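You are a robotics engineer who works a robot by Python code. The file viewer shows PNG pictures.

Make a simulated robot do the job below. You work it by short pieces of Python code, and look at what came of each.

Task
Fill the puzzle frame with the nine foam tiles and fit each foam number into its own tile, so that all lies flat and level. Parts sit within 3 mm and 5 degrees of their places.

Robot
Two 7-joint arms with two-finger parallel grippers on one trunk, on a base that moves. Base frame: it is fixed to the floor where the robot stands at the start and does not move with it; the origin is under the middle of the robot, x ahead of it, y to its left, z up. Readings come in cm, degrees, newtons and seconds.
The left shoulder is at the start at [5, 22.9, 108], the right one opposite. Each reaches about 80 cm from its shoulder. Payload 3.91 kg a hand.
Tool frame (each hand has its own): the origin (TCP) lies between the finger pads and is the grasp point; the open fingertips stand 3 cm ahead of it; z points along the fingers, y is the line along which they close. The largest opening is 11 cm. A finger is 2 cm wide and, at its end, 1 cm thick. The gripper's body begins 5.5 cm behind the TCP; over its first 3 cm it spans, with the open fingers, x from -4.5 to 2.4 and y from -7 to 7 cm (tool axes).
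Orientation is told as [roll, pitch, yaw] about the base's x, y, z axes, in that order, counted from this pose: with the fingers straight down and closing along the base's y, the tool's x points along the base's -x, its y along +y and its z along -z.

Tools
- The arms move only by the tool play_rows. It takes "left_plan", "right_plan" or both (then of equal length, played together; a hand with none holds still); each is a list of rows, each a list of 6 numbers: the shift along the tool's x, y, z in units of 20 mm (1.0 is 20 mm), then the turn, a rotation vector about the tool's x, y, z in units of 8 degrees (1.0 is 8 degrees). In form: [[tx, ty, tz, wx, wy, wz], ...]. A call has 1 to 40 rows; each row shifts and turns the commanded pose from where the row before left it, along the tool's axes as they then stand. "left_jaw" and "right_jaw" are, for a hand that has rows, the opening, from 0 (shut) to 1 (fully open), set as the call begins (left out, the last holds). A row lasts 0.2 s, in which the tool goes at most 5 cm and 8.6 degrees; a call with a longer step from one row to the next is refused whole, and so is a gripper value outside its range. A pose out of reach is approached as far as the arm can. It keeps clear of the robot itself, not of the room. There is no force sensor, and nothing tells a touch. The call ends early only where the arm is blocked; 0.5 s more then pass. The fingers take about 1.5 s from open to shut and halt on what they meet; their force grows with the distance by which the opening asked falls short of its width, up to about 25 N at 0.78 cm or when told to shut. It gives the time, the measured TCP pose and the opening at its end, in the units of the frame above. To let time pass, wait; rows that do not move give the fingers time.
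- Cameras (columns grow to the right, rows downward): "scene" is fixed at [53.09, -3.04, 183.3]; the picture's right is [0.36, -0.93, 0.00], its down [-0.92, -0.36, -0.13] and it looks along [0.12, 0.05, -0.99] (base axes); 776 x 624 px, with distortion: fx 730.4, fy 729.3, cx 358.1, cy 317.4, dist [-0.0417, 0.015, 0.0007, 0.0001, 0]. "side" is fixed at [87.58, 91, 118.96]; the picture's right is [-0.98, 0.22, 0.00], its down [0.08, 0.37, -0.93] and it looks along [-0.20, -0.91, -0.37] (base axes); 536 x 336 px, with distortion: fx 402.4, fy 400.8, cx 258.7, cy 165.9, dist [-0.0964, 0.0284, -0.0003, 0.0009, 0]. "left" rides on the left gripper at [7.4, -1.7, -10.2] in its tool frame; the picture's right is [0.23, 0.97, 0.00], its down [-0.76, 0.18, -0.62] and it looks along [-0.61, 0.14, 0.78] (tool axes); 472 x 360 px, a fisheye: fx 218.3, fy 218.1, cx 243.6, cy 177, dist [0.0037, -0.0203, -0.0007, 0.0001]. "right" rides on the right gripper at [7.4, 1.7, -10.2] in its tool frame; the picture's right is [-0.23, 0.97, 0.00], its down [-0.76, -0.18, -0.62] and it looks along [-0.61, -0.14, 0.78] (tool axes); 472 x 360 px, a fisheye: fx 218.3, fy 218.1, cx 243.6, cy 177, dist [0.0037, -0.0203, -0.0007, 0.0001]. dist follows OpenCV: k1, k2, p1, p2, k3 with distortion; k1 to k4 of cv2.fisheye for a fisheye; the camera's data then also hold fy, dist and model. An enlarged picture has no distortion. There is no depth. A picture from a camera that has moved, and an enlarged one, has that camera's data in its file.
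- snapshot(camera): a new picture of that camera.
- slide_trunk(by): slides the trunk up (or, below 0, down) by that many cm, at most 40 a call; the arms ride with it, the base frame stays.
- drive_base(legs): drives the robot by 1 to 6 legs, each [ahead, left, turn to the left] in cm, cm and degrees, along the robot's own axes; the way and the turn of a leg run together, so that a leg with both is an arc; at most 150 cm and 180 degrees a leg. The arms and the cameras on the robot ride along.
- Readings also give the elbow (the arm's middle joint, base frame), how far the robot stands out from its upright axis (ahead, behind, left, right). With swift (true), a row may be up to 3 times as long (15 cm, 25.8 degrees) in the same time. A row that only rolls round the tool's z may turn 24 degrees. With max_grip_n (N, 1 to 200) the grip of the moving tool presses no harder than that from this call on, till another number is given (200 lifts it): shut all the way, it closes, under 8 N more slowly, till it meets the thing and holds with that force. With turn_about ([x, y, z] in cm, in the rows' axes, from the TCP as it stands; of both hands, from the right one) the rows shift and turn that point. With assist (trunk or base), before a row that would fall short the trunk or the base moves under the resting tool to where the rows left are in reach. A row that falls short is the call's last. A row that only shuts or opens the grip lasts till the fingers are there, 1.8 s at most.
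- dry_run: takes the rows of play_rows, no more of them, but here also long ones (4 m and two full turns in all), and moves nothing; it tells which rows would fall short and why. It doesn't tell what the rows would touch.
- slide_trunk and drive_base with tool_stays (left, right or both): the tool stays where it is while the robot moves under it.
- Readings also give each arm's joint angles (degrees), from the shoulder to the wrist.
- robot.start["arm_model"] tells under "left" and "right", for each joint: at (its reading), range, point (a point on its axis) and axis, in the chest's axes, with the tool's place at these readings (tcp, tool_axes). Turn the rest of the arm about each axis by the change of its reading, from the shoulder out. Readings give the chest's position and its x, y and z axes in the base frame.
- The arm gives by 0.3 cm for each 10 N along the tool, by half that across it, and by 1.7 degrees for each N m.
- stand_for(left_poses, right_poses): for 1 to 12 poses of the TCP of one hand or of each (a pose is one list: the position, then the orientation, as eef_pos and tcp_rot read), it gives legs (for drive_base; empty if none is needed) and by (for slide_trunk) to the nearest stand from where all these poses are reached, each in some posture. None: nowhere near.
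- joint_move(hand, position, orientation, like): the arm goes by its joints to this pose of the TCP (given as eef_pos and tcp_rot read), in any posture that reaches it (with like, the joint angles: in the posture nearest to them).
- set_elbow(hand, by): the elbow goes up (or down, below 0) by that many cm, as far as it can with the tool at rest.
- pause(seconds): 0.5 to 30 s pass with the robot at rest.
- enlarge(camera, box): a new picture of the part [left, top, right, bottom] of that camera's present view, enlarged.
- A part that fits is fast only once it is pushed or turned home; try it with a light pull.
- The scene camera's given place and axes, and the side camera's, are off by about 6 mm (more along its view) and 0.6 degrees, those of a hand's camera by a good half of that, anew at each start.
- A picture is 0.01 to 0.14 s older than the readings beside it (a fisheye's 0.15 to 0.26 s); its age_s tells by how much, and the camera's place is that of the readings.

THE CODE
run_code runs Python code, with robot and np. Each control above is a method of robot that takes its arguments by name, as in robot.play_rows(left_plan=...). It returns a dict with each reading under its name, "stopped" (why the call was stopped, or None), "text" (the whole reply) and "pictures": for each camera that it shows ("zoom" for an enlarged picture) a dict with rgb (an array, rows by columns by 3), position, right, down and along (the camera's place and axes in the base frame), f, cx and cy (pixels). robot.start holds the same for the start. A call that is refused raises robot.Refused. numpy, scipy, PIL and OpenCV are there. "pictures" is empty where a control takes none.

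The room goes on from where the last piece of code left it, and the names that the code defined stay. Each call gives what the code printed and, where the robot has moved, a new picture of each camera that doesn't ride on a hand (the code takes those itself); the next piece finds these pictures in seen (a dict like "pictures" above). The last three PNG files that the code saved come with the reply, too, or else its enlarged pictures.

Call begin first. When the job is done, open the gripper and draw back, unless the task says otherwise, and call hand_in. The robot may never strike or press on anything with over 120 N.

Request:
begin()

```text
The code runs in /workdir/runs/start0.
time_s: 0.0
left_eef_pos: [51.39, 16.19, 103.86]
left_tcp_rot: [0.1, 0.0, 0.0]
left_width: 11.02
left_joint angles: [97.7, 30.4, -74.2, 80.3, -86.5, 110.5, -128.5]
left_elbow: [32.28, 36.72, 112.75]
right_eef_pos: [37.72, -17.54, 110.47]
right_tcp_rot: [0.0, 0.1, 0.0]
right_width: 11.0
right_joint angles: [107.7, 42.7, -70.4, 107.0, -66.3, 115.2, -108.0]
right_elbow: [27.7, -42.36, 115.72]
trunk travel left (down, up): [-30.0, 20.3]
robot x, y, heading: [-0.31, 0.12, 0.1]
stands out: [56.2, 29.5, 43.9, 49.3]
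chest position: [-0.11, -0.06, 108.07]
chest axes: [[1.0, 0.0, 0.0], [0.0, 1.0, 0.0], [0.0, 0.0, 1.0]]
at 0 s; pictures: scene, side
```

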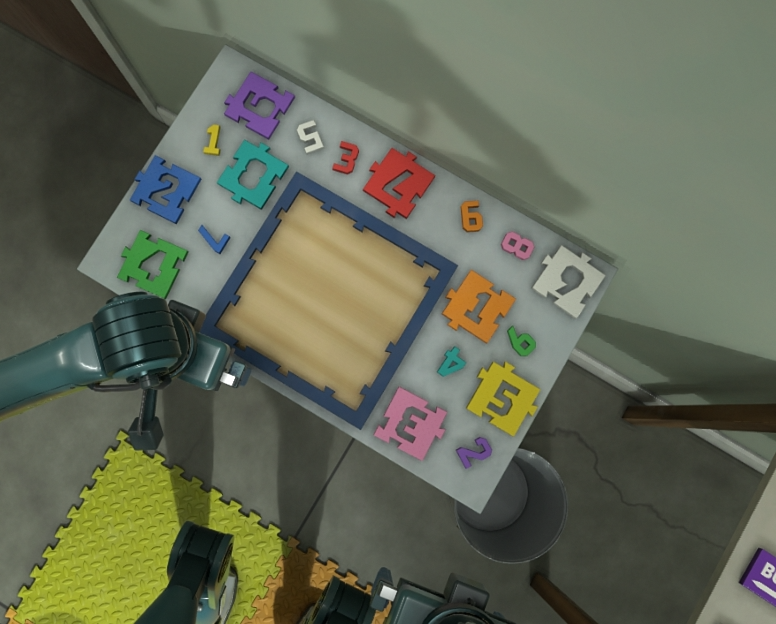

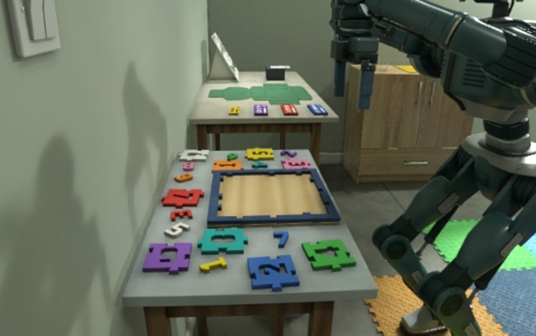

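```python
import json
print(robot.start.keys())
for k,v in robot.start.items():
    if k not in('pictures','text'): print(k, v)
for k,p in robot.start['pictures'].items():
    print(k,{a:(b if a!='rgb' else b.shape) for a,b in p.items()})
from PIL import Image
r=robot.enlarge(camera='scene',box=[70,30,380,310])
print({a:(b if a!='rgb' else b.shape) for a,b in r['pictures']['zoom'].items()})
r=robot.enlarge(camera='scene',box=[340,130,630,380])
r=robot.enlarge(camera='scene',box=[340,280,600,520])
```

```text
dict_keys(['stopped', 'text', 'time_s', 'left_eef_pos', 'left_tcp_rot', 'left_width', 'left_joint angles', 'left_elbow', 'right_eef_pos', 'right_tcp_rot', 'right_width', 'right_joint angles', 'right_elbow', 'trunk travel left (down, up)', 'robot x, y, heading', 'stands out', 'chest position', 'chest axes', 'pictures', 'arm_model'])
stopped None
time_s 0.0
left_eef_pos [51.39, 16.19, 103.86]
left_tcp_rot [0.1, 0.0, 0.0]
left_width 11.02
left_joint angles [97.7, 30.4, -74.2, 80.3, -86.5, 110.5, -128.5]
left_elbow [32.28, 36.72, 112.75]
right_eef_pos [37.72, -17.54, 110.47]
right_tcp_rot [0.0, 0.1, 0.0]
right_width 11.0
right_joint angles [107.7, 42.7, -70.4, 107.0, -66.3, 115.2, -108.0]
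right_elbow [27.7, -42.36, 115.72]
trunk travel left (down, up) [-30.0, 20.3]
robot x, y, heading [-0.31, 0.12, 0.1]
stands out [56.2, 29.5, 43.9, 49.3]
chest position [-0.11, -0.06, 108.07]
chest axes [[1.0, 0.0, 0.0], [0.0, 1.0, 0.0], [0.0, 0.0, 1.0]]
arm_model {'left': {'at': [97.72, 30.35, -74.22, 80.26, -86.47, 110.46, -128.52], 'range': [[-66.0, 170.0], [-23.0, 147.0], [-147.0, 147.0], [2.0, 144.0], [-164.0, 164.0], [-115.0, 115.0], [-172.0, 172.0]], 'point': [[5.0, 16.46, 0.0], [5.0, 22.9, 0.0], [12.95, 27.6, 1.08], [32.4, 36.9, 4.26], [39.54, 31.14, 7.73], [51.44, 16.19, 14.86], [51.44, 16.19, 9.36]], 'axis': [[0.0, -1.0, 0.0], [-0.1343, 0.0, 0.9909], [-0.8551, -0.5053, -0.1159], [0.2654, -0.2347, -0.9351], [-0.5836, 0.733, -0.3496], [0.7823, 0.6229, 0.0], [0.0, 0.0001, 1.0]], 'slides': [False, False, False, False, False, False, False], 'tcp': [51.44, 16.19, -4.14], 'tool_axes': [[-1.0, -0.0001, 0.0], [-0.0001, 1.0, -0.0001], [0.0, -0.0001, -1.0]]}, 'right': {'at': [107.66, 42.74, -70.4, 107.03, -66.3, 115.16, -108.01], 'range': [[-66.0, 170.0], [-23.0, 147.0], [-147.0, 147.0], [2.0, 144.0], [-164.0, 164.0], [-115.0, 115.0], [-172.0, 172.0]], 'point': [[5.0, -16.46, 0.0], [5.0, -22.9, 0.0], [11.51, -29.21, 2.07], [27.71, -42.55, 7.93], [32.04, -35.19, 12.75], [37.75, -17.64, 21.43], [37.75, -17.63, 15.93]], 'axis': [[0.0, -1.0, 0.0], [0.3033, 0.0, -0.9529], [0.6999, -0.6787, 0.2228], [-0.5027, -0.2464, 0.8286], [0.2803, 0.8603, 0.4258], [-0.9509, 0.3096, 0.0002], [0.0, 0.0007, -1.0]], 'slides': [False, False, False, False, False, False, False], 'tcp': [37.75, -17.62, 2.43], 'tool_axes': [[-1.0, 0.0005, 0.0], [0.0005, 1.0, 0.0007], [0.0, 0.0007, -1.0]]}}
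scene {'position': array([ 53.09,  -3.04, 183.3 ]), 'right': array([ 0.3631, -0.9317,  0.    ]), 'down': array([-0.9244, -0.3603, -0.1256]), 'along': array([ 0.117 ,  0.0456, -0.9921]), 'f': 730.4, 'cx': 358.1, 'cy': 317.4, 'fy': 729.3, 'dist': array([-0.0417,  0.015 ,  0.0007,  0.0001,  0.    ]), 'model': 'radial', 'age_s': 0.053, 'rgb': (624, 776, 3)}
right {'position': array([ 30.44, -15.7 , 120.69]), 'right': array([0.2288, 0.9735, 0.0012]), 'down': array([ 0.7613, -0.1796,  0.6231]), 'along': array([ 0.6067, -0.1416, -0.7822]), 'f': 218.3, 'cx': 243.6, 'cy': 177.0, 'fy': 218.1, 'dist': array([ 0.0037, -0.0203, -0.0007,  0.0001]), 'model': 'fisheye', 'age_s': 0.2, 'rgb': (360, 472, 3)}
left {'position': array([ 44.11,  14.54, 114.03]), 'right': array([-2.266e-01,  9.740e-01,  2.000e-04]), 'down': array([0.762 , 0.1771, 0.6229]), 'along': array([ 0.6067,  0.1413, -0.7823]), 'f': 218.3, 'cx': 243.6, 'cy': 177.0, 'fy': 218.1, 'dist': array([ 0.0037, -0.0203, -0.0007,  0.0001]), 'model': 'fisheye', 'age_s': 0.209, 'rgb': (360, 472, 3)}
side {'position': array([ 87.58,  91.  , 118.96]), 'right': array([-0.9762,  0.2168,  0.    ]), 'down': array([ 0.0811,  0.3651, -0.9274]), 'along': array([-0.201 , -0.9054, -0.374 ]), 'f': 402.4, 'cx': 258.7, 'cy': 165.9, 'fy': 400.8, 'dist': array([-0.0964,  0.0284, -0.0003,  0.0009,  0.    ]), 'model': 'radial', 'age_s': 0.091, 'rgb': (336, 536, 3)}
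{'position': array([ 53.09,  -3.04, 183.3 ]), 'right': array([ 0.3631, -0.9317,  0.    ]), 'down': array([-0.9244, -0.3603, -0.1256]), 'along': array([ 0.117 ,  0.0456, -0.9921]), 'f': 1615.4, 'cx': 686.2, 'cy': 644.9, 'age_s': 0.053, 'rgb': (628, 776, 3)}
at 0 s; pictures: 002_zoom.png, 003_zoom.png, 004_zoom.png
```

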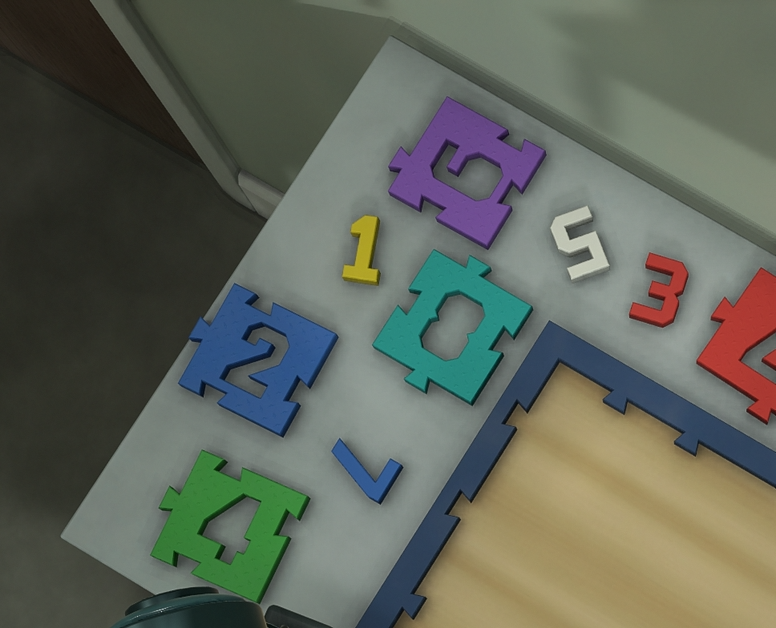

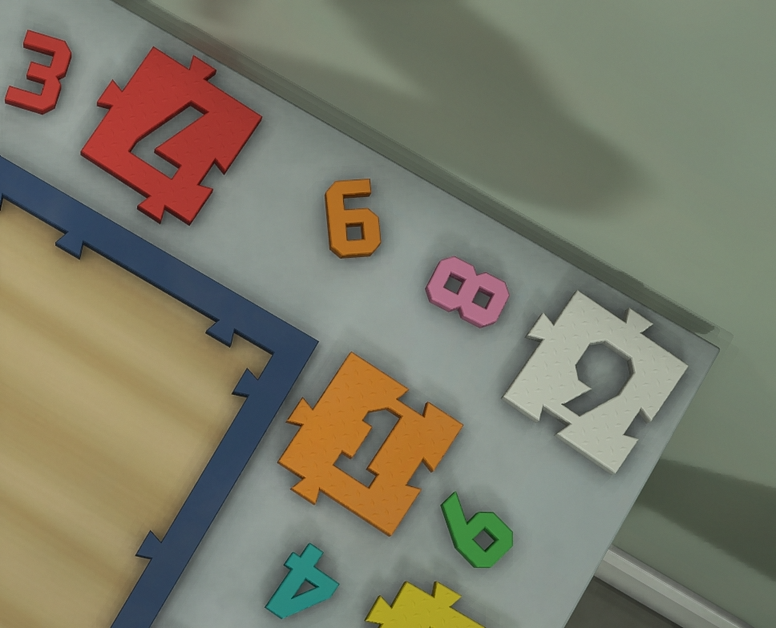

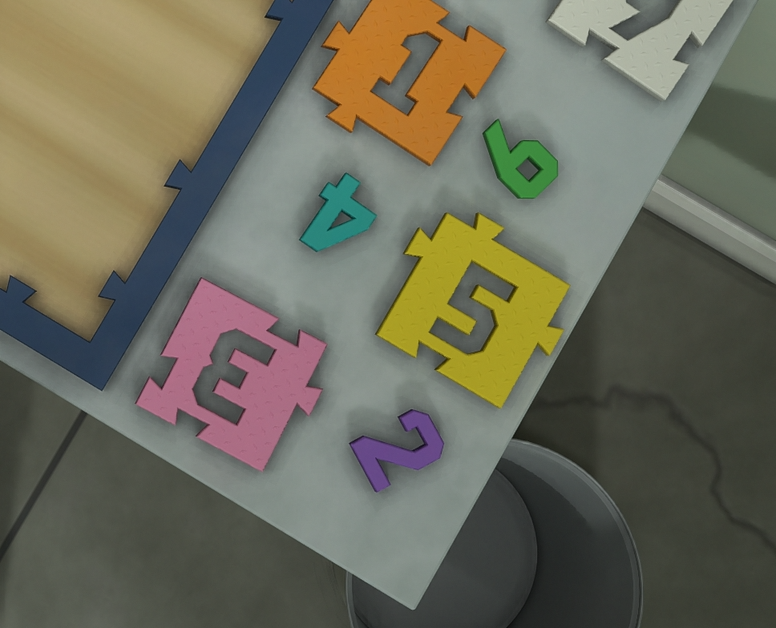

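```python
import cv2, pickle
from scipy.spatial.transform import Rotation as Rot
def cam_R(p): return np.stack([p['right'],p['down'],p['along']],1)  # cam->base
def Kof(p): return np.array([[p['f'],0,p['cx']],[0,p.get('fy',p['f']),p['cy']],[0,0,1.]])
def rays(p,uv):
    uv=np.asarray(uv,float).reshape(-1,1,2); K=Kof(p)
    m=p.get('model')
    if m=='fisheye': n=cv2.fisheye.undistortPoints(uv,K,np.array(p['dist'],float))
    elif m=='radial': n=cv2.undistortPoints(uv,K,np.array(p['dist'],float))
    else: n=cv2.undistortPoints(uv,K,None)
    n=n.reshape(-1,2); d=np.c_[n,np.ones(len(n))]@cam_R(p).T
    return d/np.linalg.norm(d,axis=1,keepdims=True)
def proj(p,X):
    X=np.asarray(X,float).reshape(-1,3); c=(X-p['position'])@cam_R(p); K=Kof(p)
    m=p.get('model')
    if m=='fisheye':
        r=np.hypot(c[:,0],c[:,1]); th=np.arctan2(r,c[:,2]); k=p['dist']
        td=th*(1+k[0]*th**2+k[1]*th**4+k[2]*th**6+k[3]*th**8); s=td/np.maximum(r,1e-9)
        x=c[:,0]*s;y=c[:,1]*s
    else:
        x=c[:,0]/c[:,2];y=c[:,1]/c[:,2]
        if m=='radial':
            k1,k2,p1,p2,k3=p['dist']; r2=x*x+y*y; f=1+k1*r2+k2*r2**2+k3*r2**3
            x,y=x*f+2*p1*x*y+p2*(r2+2*x*x), y*f+p1*(r2+2*y*y)+2*p2*x*y
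    return np.c_[K[0,0]*x+K[0,2],K[1,1]*y+K[1,2]]
def onz(p,uv,z):
    d=rays(p,uv); t=(z-p['position'][2])/d[:,2]; return p['position']+d*t[:,None]
def tri(obs):
    A=np.zeros((3,3));b=np.zeros(3)
    for p,uv in obs:
        d=rays(p,uv)[0];M=np.eye(3)-np.outer(d,d);A+=M;b+=M@p['position']
    X=np.linalg.solve(A,b)
    return X,[np.round(proj(p,X)[0]-np.array(uv),1) for p,uv in obs]
S0=robot.start['pictures']['scene'];D0=robot.start['pictures']['side']
for a,b in [((225,45),(123,297)),((78,269),(377,288)),((481,513),(309,149)),((618,266),(182,150)),((297,172),(208,222)),((457,265),(213,171)),((361,428),(317,169))]:
    print(tri([(S0,a),(D0,b)]))
r=robot.enlarge(camera='side',box=[110,130,390,320])
r=robot.enlarge(camera='scene',box=[190,160,470,440])
r=robot.snapshot(camera='left')
Image.fromarray(r['pictures']['left']['rgb']).save('l.png')
```

```text
(array([98.05757123, 36.96541296, 75.99091582]), [array([-0.6,  1.5]), array([-1.6, -0.4])])
(array([57.2781135 , 43.77999138, 76.04490508]), [array([-0.2,  0.2]), array([-0.3, -0. ])])
(array([ 45.47664204, -24.87471582,  75.57499252]), [array([-1. ,  1.3]), array([-0.7, -0. ])])
(array([ 86.17312935, -31.35165683,  76.3902904 ]), [array([-3.1,  5. ]), array([-2.7, -0.8])])
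(array([82.44045235, 18.41426743, 77.54278141]), [array([-1.1,  1.8]), array([-1.5, -0.3])])
(array([78.07500897, -8.9232276 , 77.33136946]), [array([-0.4,  0.6]), array([-0.4, -0.1])])
(array([50.50976579, -4.26668567, 77.31612615]), [array([-1.5,  1.6]), array([-1.2, -0.1])])
at 0 s; pictures: l.png
```

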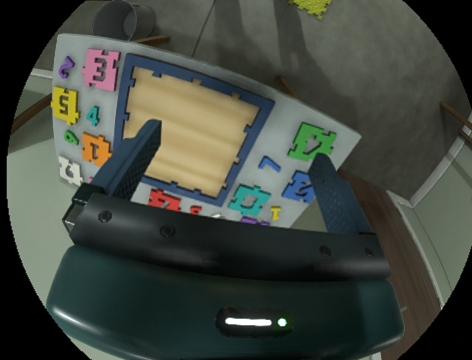

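```python
r=robot.enlarge(camera='side',box=[110,130,390,320])
r=robot.enlarge(camera='scene',box=[190,160,470,440])
r=robot.enlarge(camera='side',box=[200,200,370,310])
import os;print(os.listdir('.'))
```

```text
['now.json', '.link', '.new', '.mark', '.shown', 'l.png', 'printed.txt', 'pics']
at 0 s; pictures: 008_zoom.png, 009_zoom.png, 010_zoom.png
```

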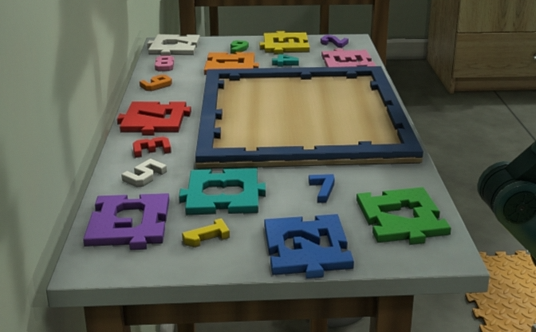

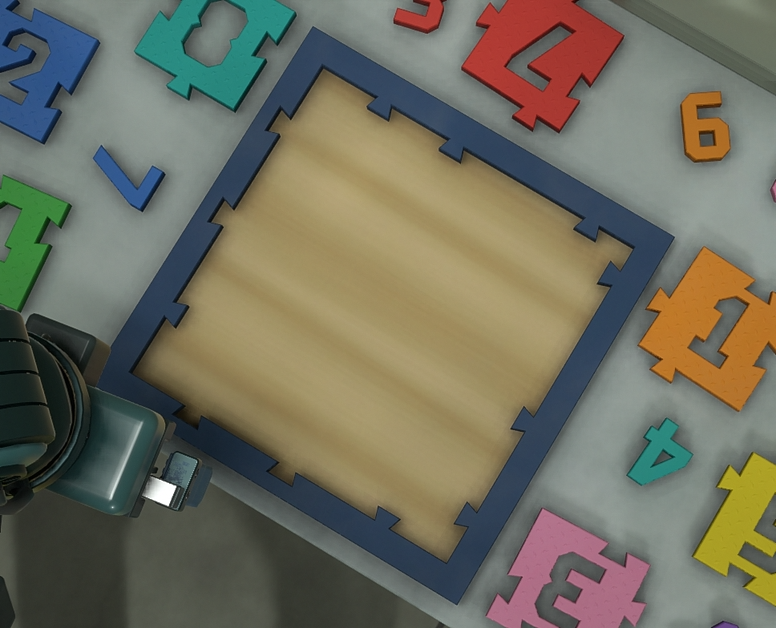

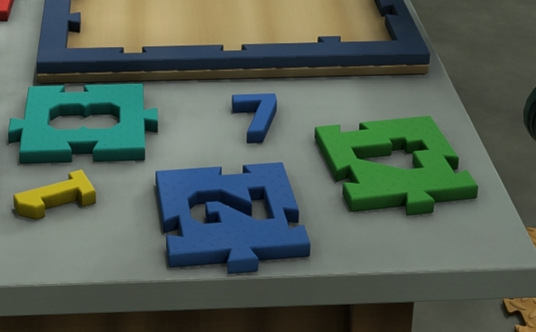

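```python
def zoom(cam,box):
    return robot.enlarge(camera=cam,box=[int(round(b)) for b in box])['pictures']['zoom']
# table-aligned frame: u along table length (to the right of robot), v away from robot
def ortho(p,c,ang,w,h,res,z):
    # image right = rot(ang)*(-y), image up = rot(ang)*(+x)
    a=np.radians(ang); up=np.array([np.cos(a),np.sin(a)]); rt=np.array([np.sin(a),-np.cos(a)])
    W=int(round(w/res));H=int(round(h/res))
    uu,vv=np.meshgrid((np.arange(W)-(W-1)/2)*res,-(np.arange(H)-(H-1)/2)*res)
    P=np.array(c[:2])+uu[...,None]*rt+vv[...,None]*up
    X=np.concatenate([P,np.full((H,W,1),z)],2).reshape(-1,3)
    q=proj(p,X).reshape(H,W,2).astype(np.float32)
    im=cv2.remap(p['rgb'],q[...,0],q[...,1],cv2.INTER_CUBIC)
    hh,ww=p['rgb'].shape[:2]
    m=np.minimum(np.minimum(q[...,0],ww-1-q[...,0]),np.minimum(q[...,1],hh-1-q[...,1]))
    return im,m
import time
t=time.time()
ZS=[]
for y0 in range(30,520,90):
    for x0 in range(70,630,115):
        # skip those off the table
        cs=onz(S0,[(x0,y0),(x0+129,y0),(x0,y0+104),(x0+129,y0+104),(x0+64,y0+52)],77)
        a=np.radians(-9.6); loc=(cs[:,:2]-np.array([71.7,6]))@np.array([[np.cos(a),-np.sin(a)],[np.sin(a),np.cos(a)]])
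        if np.any((abs(loc[:,0])<22)&(abs(loc[:,1])<37)):
            ZS.append(zoom('scene',[x0,y0,x0+129,y0+104]))
print(len(ZS),time.time()-t,ZS[0]['f'],ZS[0]['rgb'].shape)
def mosaic(ps,c,ang,w,h,res,z):
    best=None
    for p in ps:
        im,m=ortho(p,c,ang,w,h,res,z)
        if best is None: best=im.copy();bm=m.copy();best[m<0]=0
        else:
            k=(m>bm)&(m>=0);best[k]=im[k];bm=np.maximum(bm,m)
    return best
M=mosaic(ZS,[71.7,6],-9.6,74,45,0.04,77.0)
Image.fromarray(M).save('mosaic.png')
```

```text
24 28.75057625770569 4291.7 (628, 776, 3)
at 0 s; pictures: mosaic.png
```

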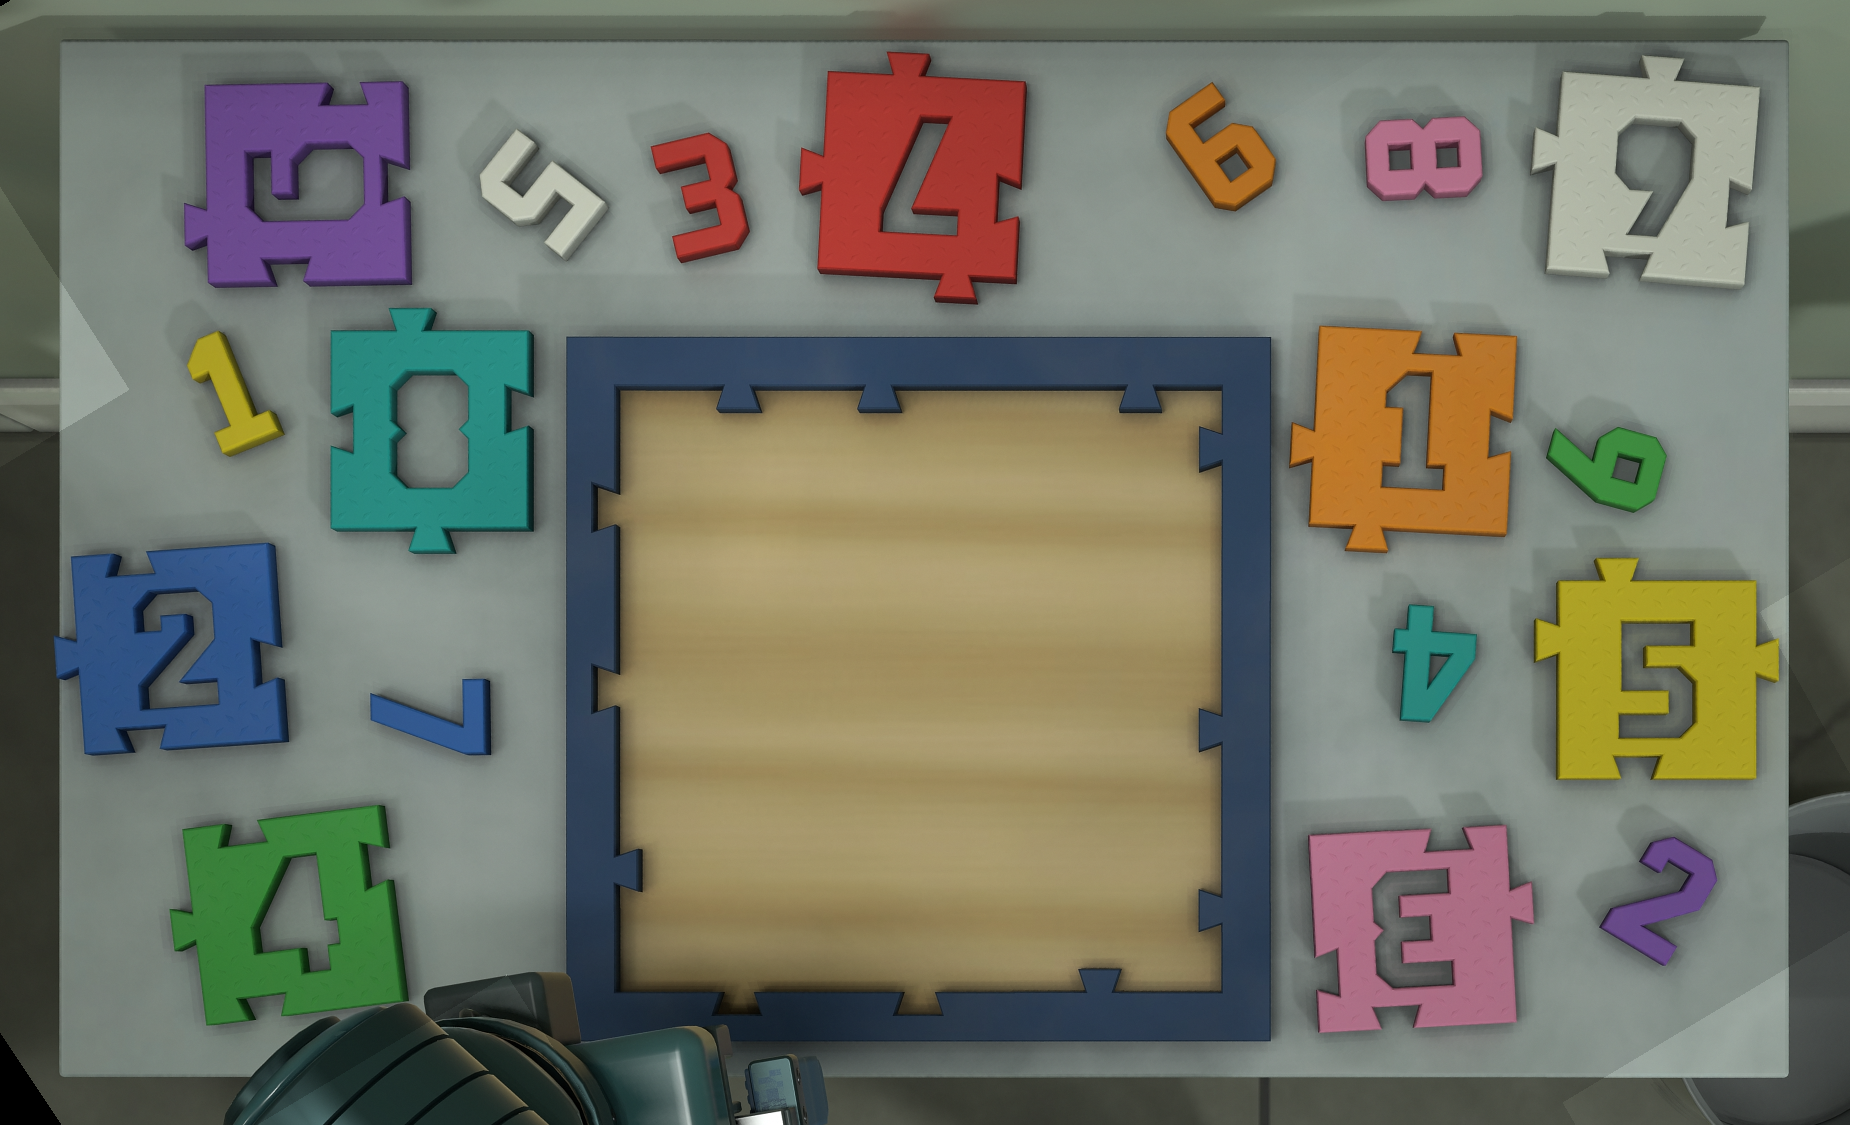

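```python
print(tri([(S0,(205,535)),(D0,(385,238))]))
r=robot.enlarge(camera='side',box=[300,60,536,336])
r=robot.enlarge(camera='scene',box=[100,440,450,624])
r=robot.enlarge(camera='side',box=[90,200,330,336])
print(robot.stand_for(left_poses=[[91,27,79.5,0,0,-9.6],[87,3,79.5,0,0,-9.6],[60,33,79.5,0,0,-9.6],[53,0,79.5,0,0,-9.6]],right_poses=[[83,-25,79.5,0,0,-9.6],[54,-12,79.5,0,0,-9.6],[75,14,79.5,0,0,-9.6]]))
```

```text
(array([30.01576707, 10.57029413, 62.15000417]), [array([ 23.4, -22.9]), array([19.2, -2.4])])
{'stopped': None, 'text': 'legs: None\nby: None', 'legs': None, 'by': None, 'pictures': {}}
at 0 s; pictures: scene, side, 035_zoom.png, 036_zoom.png, 037_zoom.png
```

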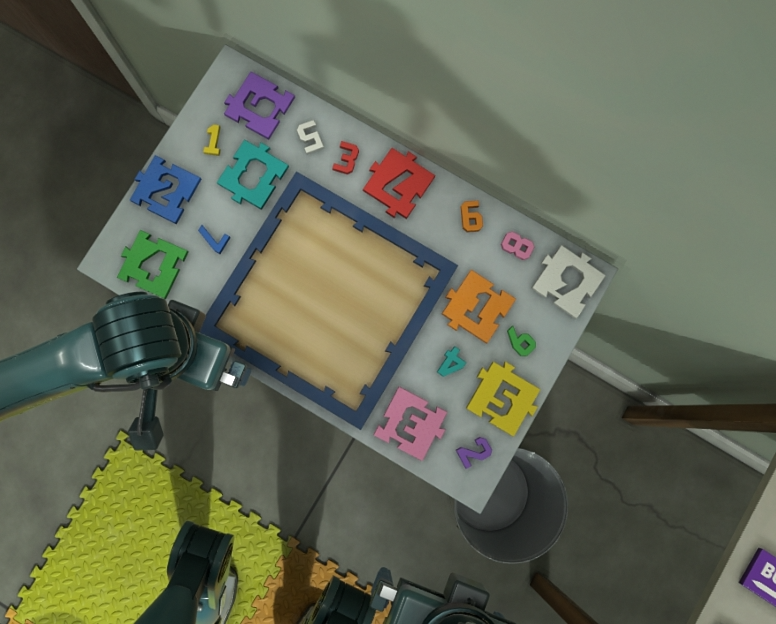

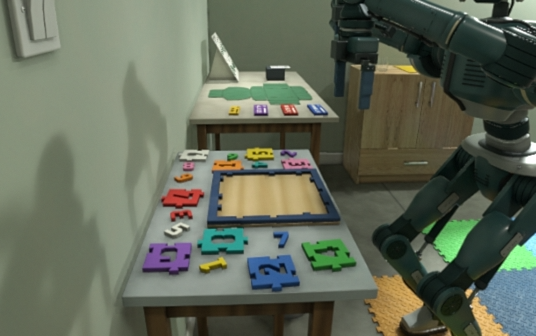

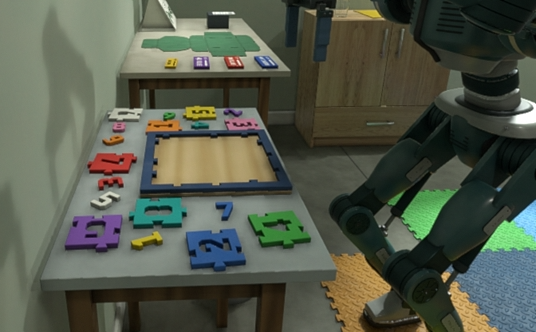

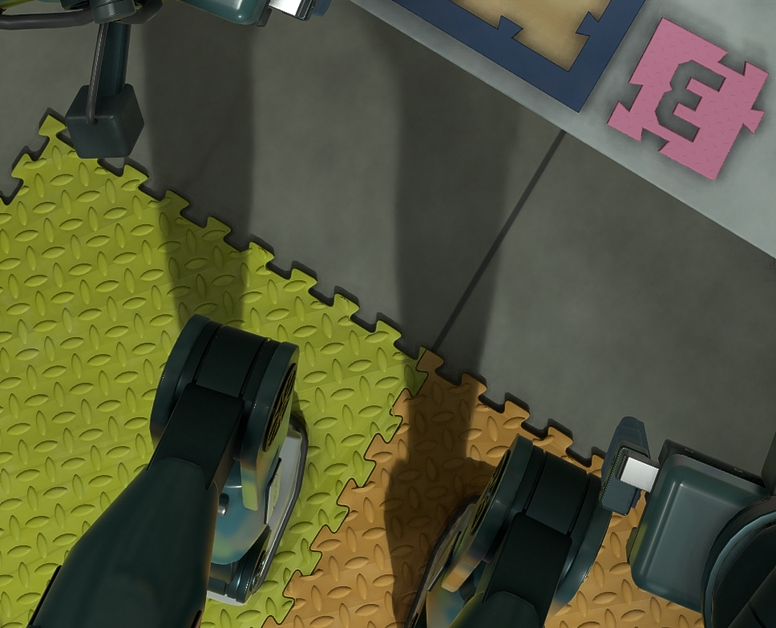

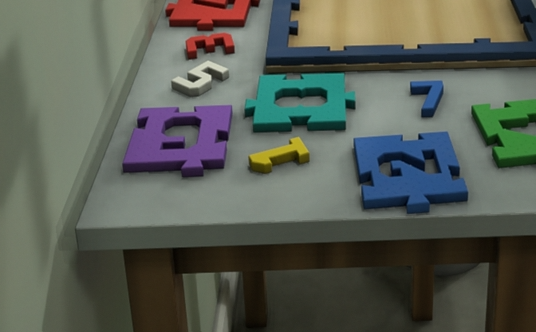

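```python
print('L knee',tri([(S0,(228,556)),(D0,(447,297))]))
print('R knee',tri([(S0,(315,603)),(D0,(395,246))]))
# side rays on planes y=const
def ony(p,uv,y):
    d=rays(p,uv); t=(y-p['position'][1])/d[:,1]; return p['position']+d*t[:,None]
print('R leg',ony(D0,[(373,238),(395,220),(430,185),(462,145),(485,150)],-11).round(1))
print('torso',ony(D0,[(465,135),(445,90),(440,70)],0).round(1))
print('table apron',ony(D0,[(123,306),(170,318),(310,314)],38).round(1))
AM=robot.start['arm_model']
def FK(hand,q):
    m=AM[hand];R=np.eye(3);t=np.zeros(3);pts=[]
    for i in range(7):
        a=np.array(m['axis'][i]);a=a/np.linalg.norm(a);p=np.array(m['point'][i])
        pts.append(R@p+t)
        Ri=Rot.from_rotvec(a*np.radians(q[i]-m['at'][i])).as_matrix()
        t=t+R@(p-Ri@p);R=R@Ri
    return R@np.array(m['tcp'])+t,R@np.array(m['tool_axes']).T,pts
m=AM['left'];P=np.array(m['point'])
print(np.linalg.norm(P[3]-P[1]),np.linalg.norm(P[5]-P[3]))
for e in (2,20,40,60):
    q=list(m['at']);q[3]=e;_,_,pts=FK('left',q);print(e,np.linalg.norm(pts[5]-pts[1]))
```

```text
L knee (array([15.62091025, 11.53042348, 39.23680838]), [array([-11.7,   8.8]), array([-9.7, -0.1])])
R knee (array([18.09411085, -8.83253925, 44.73374159]), [array([ 3.2, -3.1]), array([ 2.4, -0.1])])
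R leg [[ 26.3 -11.   47.7]
 [ 19.1 -11.   53.6]
 [  8.  -11.   65.1]
 [ -1.5 -11.   78.2]
 [-11.1 -11.   75.8]]
torso [[  7.7   0.   85.6]
 [ 16.9   0.   98.7]
 [ 19.4   0.  104. ]]
table apron [[97.9 38.  74.9]
 [90.8 38.  71.2]
 [66.3 38.  67.3]]
31.06296186779361 30.063028789528175
2 61.0553802772372
20 60.76331015171887
40 58.68603890518591
60 54.82618952014018
at 0 s; pictures: none, as the robot has not moved
```

```python
TA=np.radians(-9.6);UP=np.array([np.cos(TA),np.sin(TA)]);RT=np.array([np.sin(TA),-np.cos(TA)]);TC=np.array([71.7,6.])
def mpx(x,y): return TC+RT*(x-924.5)*0.04-UP*(y-562)*0.04
pickle.dump(ZS,open('ZS.pkl','wb'))
ims=[mosaic(ZS,mpx(*c),-9.6,11,11,0.0125,77.0) for c in [(1410,435),(1657,678)]]
Image.fromarray(np.hstack(ims)).save('a.png')
ims=[mosaic(ZS,mpx(*c),-9.6,7,7,0.0125,77.0) for c in [(1423,158),(1220,150),(1607,468),(1435,663),(1660,900),(700,197)]]
Image.fromarray(np.vstack([np.hstack(ims[:3]),np.hstack(ims[3:])])).save('b.png')
```

```text
at 0 s; pictures: a.png, b.png
```

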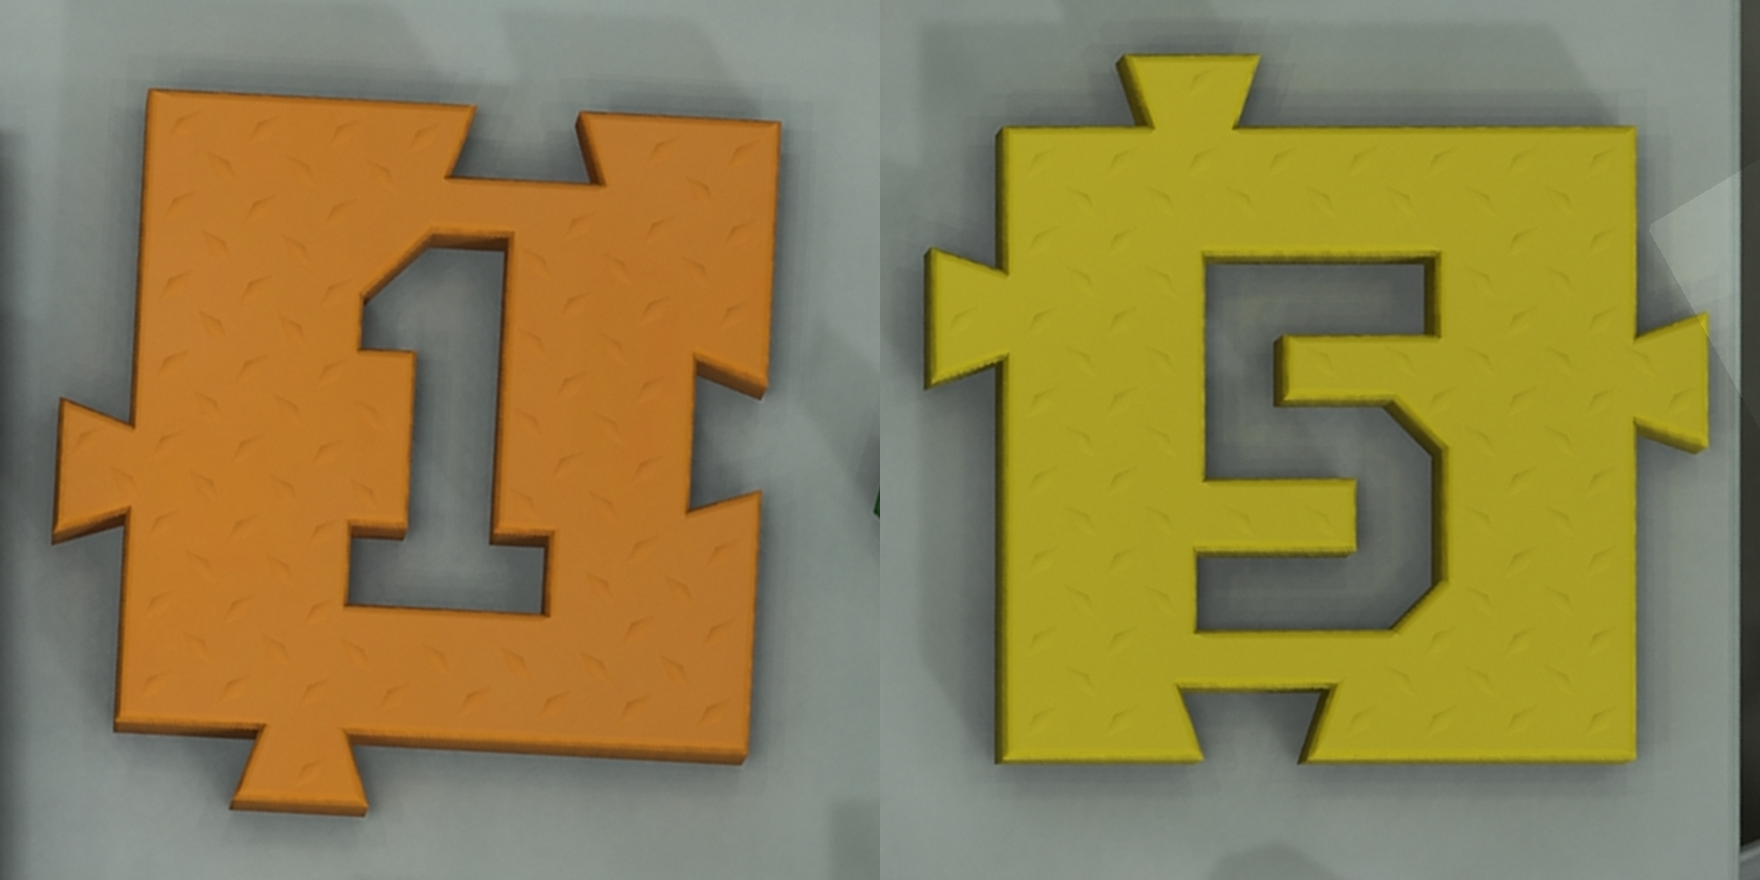

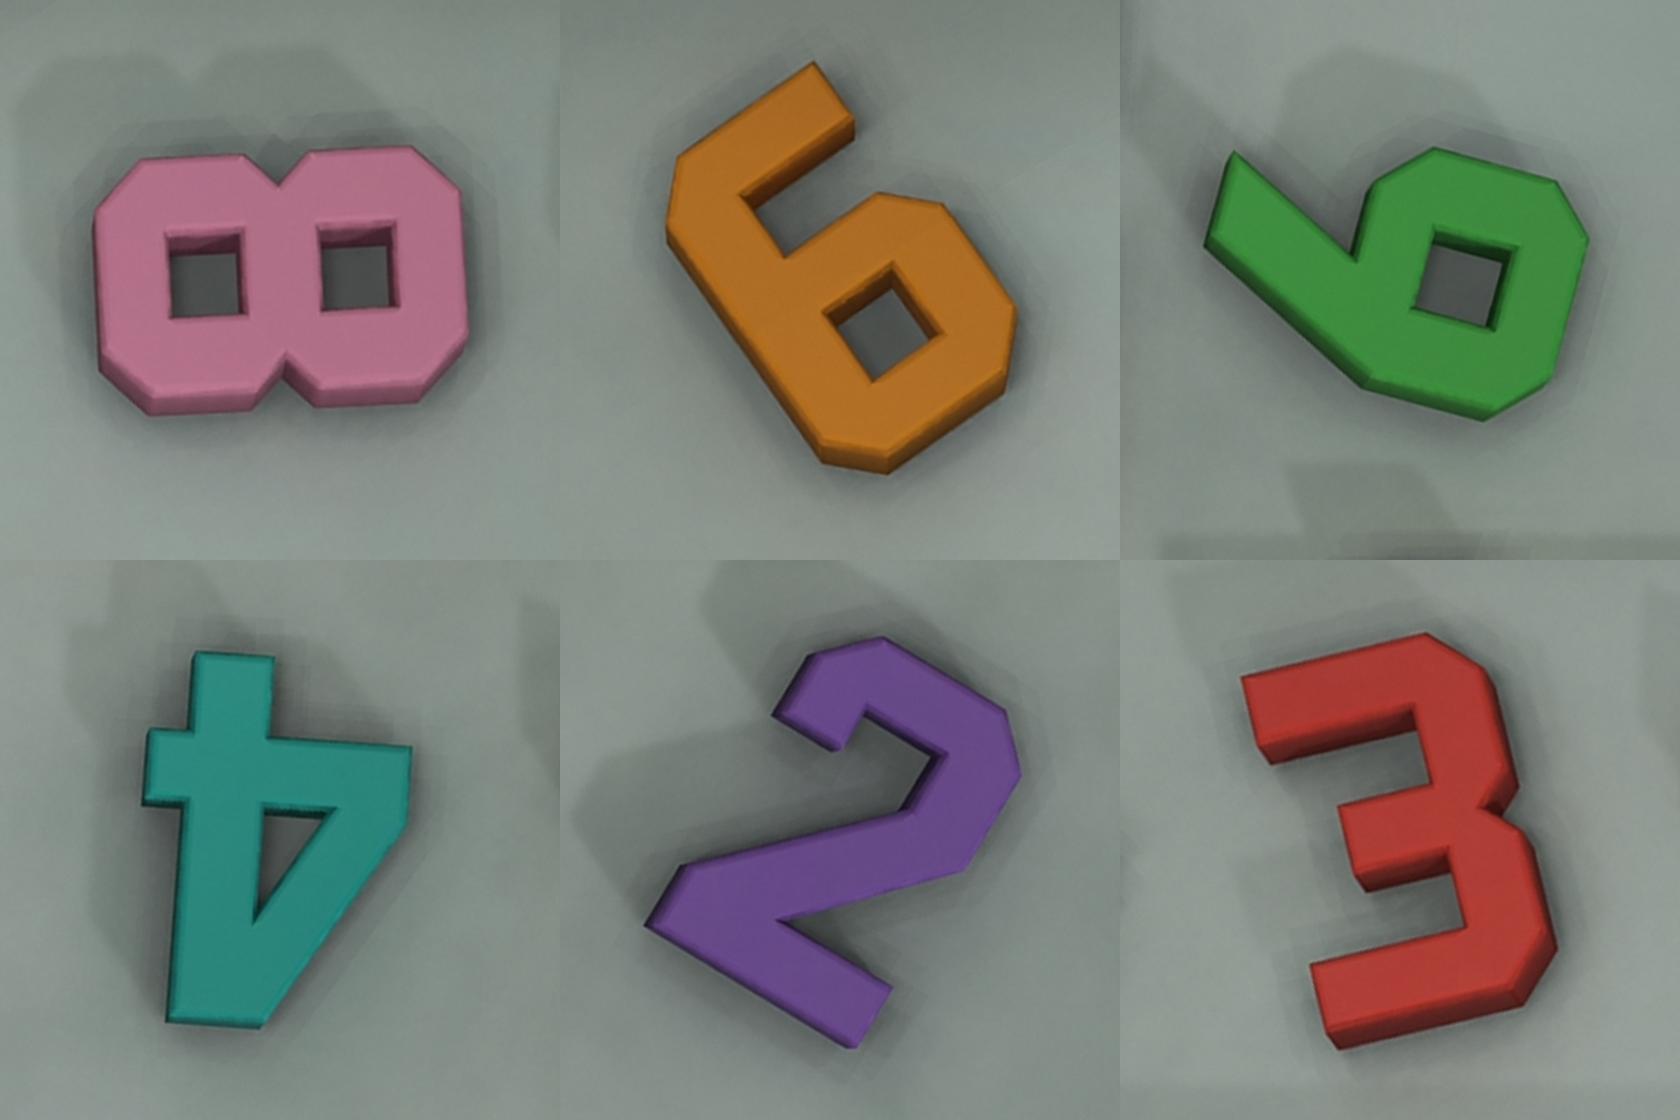

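```python
try:
    import shapely; print('shapely',shapely.__version__)
except Exception as e: print(e)
try:
    import matplotlib; print('mpl')
except Exception as e: print(e)
# pose = (x,y,yaw deg); local coords: a = right, b = up of upright digit ; yaw = direction of 'up' in base
TILE0={1:((1413,431),-3),2:((177,646),3.5),3:((1413,928),182.8),4:((294,915),6.5),5:((1657,679),0),6:((306,183),91),7:((922,175),177),8:((430,429),0),9:((1654,178),-4.5)}
NUM0={1:((230,391),22),2:((1667,897),-31),3:((703,196),13),4:((1436,664),177.5),5:((543,193),231),6:((1219,148),35),7:((431,717),-90),8:((1423,157),-88),9:((1610,463),-106)}
TP={k:np.r_[mpx(*c),a-9.6] for k,(c,a) in TILE0.items()}
NP={k:np.r_[mpx(*c),a-9.6] for k,(c,a) in NUM0.items()}
def grid(im,res,step=1.0):
    im=im.copy();H,W=im.shape[:2]
    for k in range(-6,7):
        x=int(round((W-1)/2+k*step/res));y=int(round((H-1)/2+k*step/res))
        ov=im.copy()
        cv2.line(ov,(x,0),(x,H),(0,0,0) if k else (255,255,255),1);cv2.line(ov,(0,y),(W,y),(0,0,0) if k else (255,255,255),1)
        im=cv2.addWeighted(ov,0.35,im,0.65,0)
    return im
ims=[grid(mosaic(ZS,NP[k],NP[k][2],4,5.6,0.01,77.0),0.01) for k in range(1,10)]
ims.append(ims[0]*0)
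Image.fromarray(np.vstack([np.hstack(ims[:5]),np.hstack(ims[5:])])).save('a.png')
ims=[grid(mosaic(ZS,TP[k],TP[k][2],4,5.6,0.01,77.0),0.01) for k in range(1,10)]
ims.append(ims[0]*0)
Image.fromarray(np.vstack([np.hstack(ims[:5]),np.hstack(ims[5:])])).save('b.png')
```

```text
No module named 'shapely'
No module named 'matplotlib'
at 0 s; pictures: a.png, b.png
```

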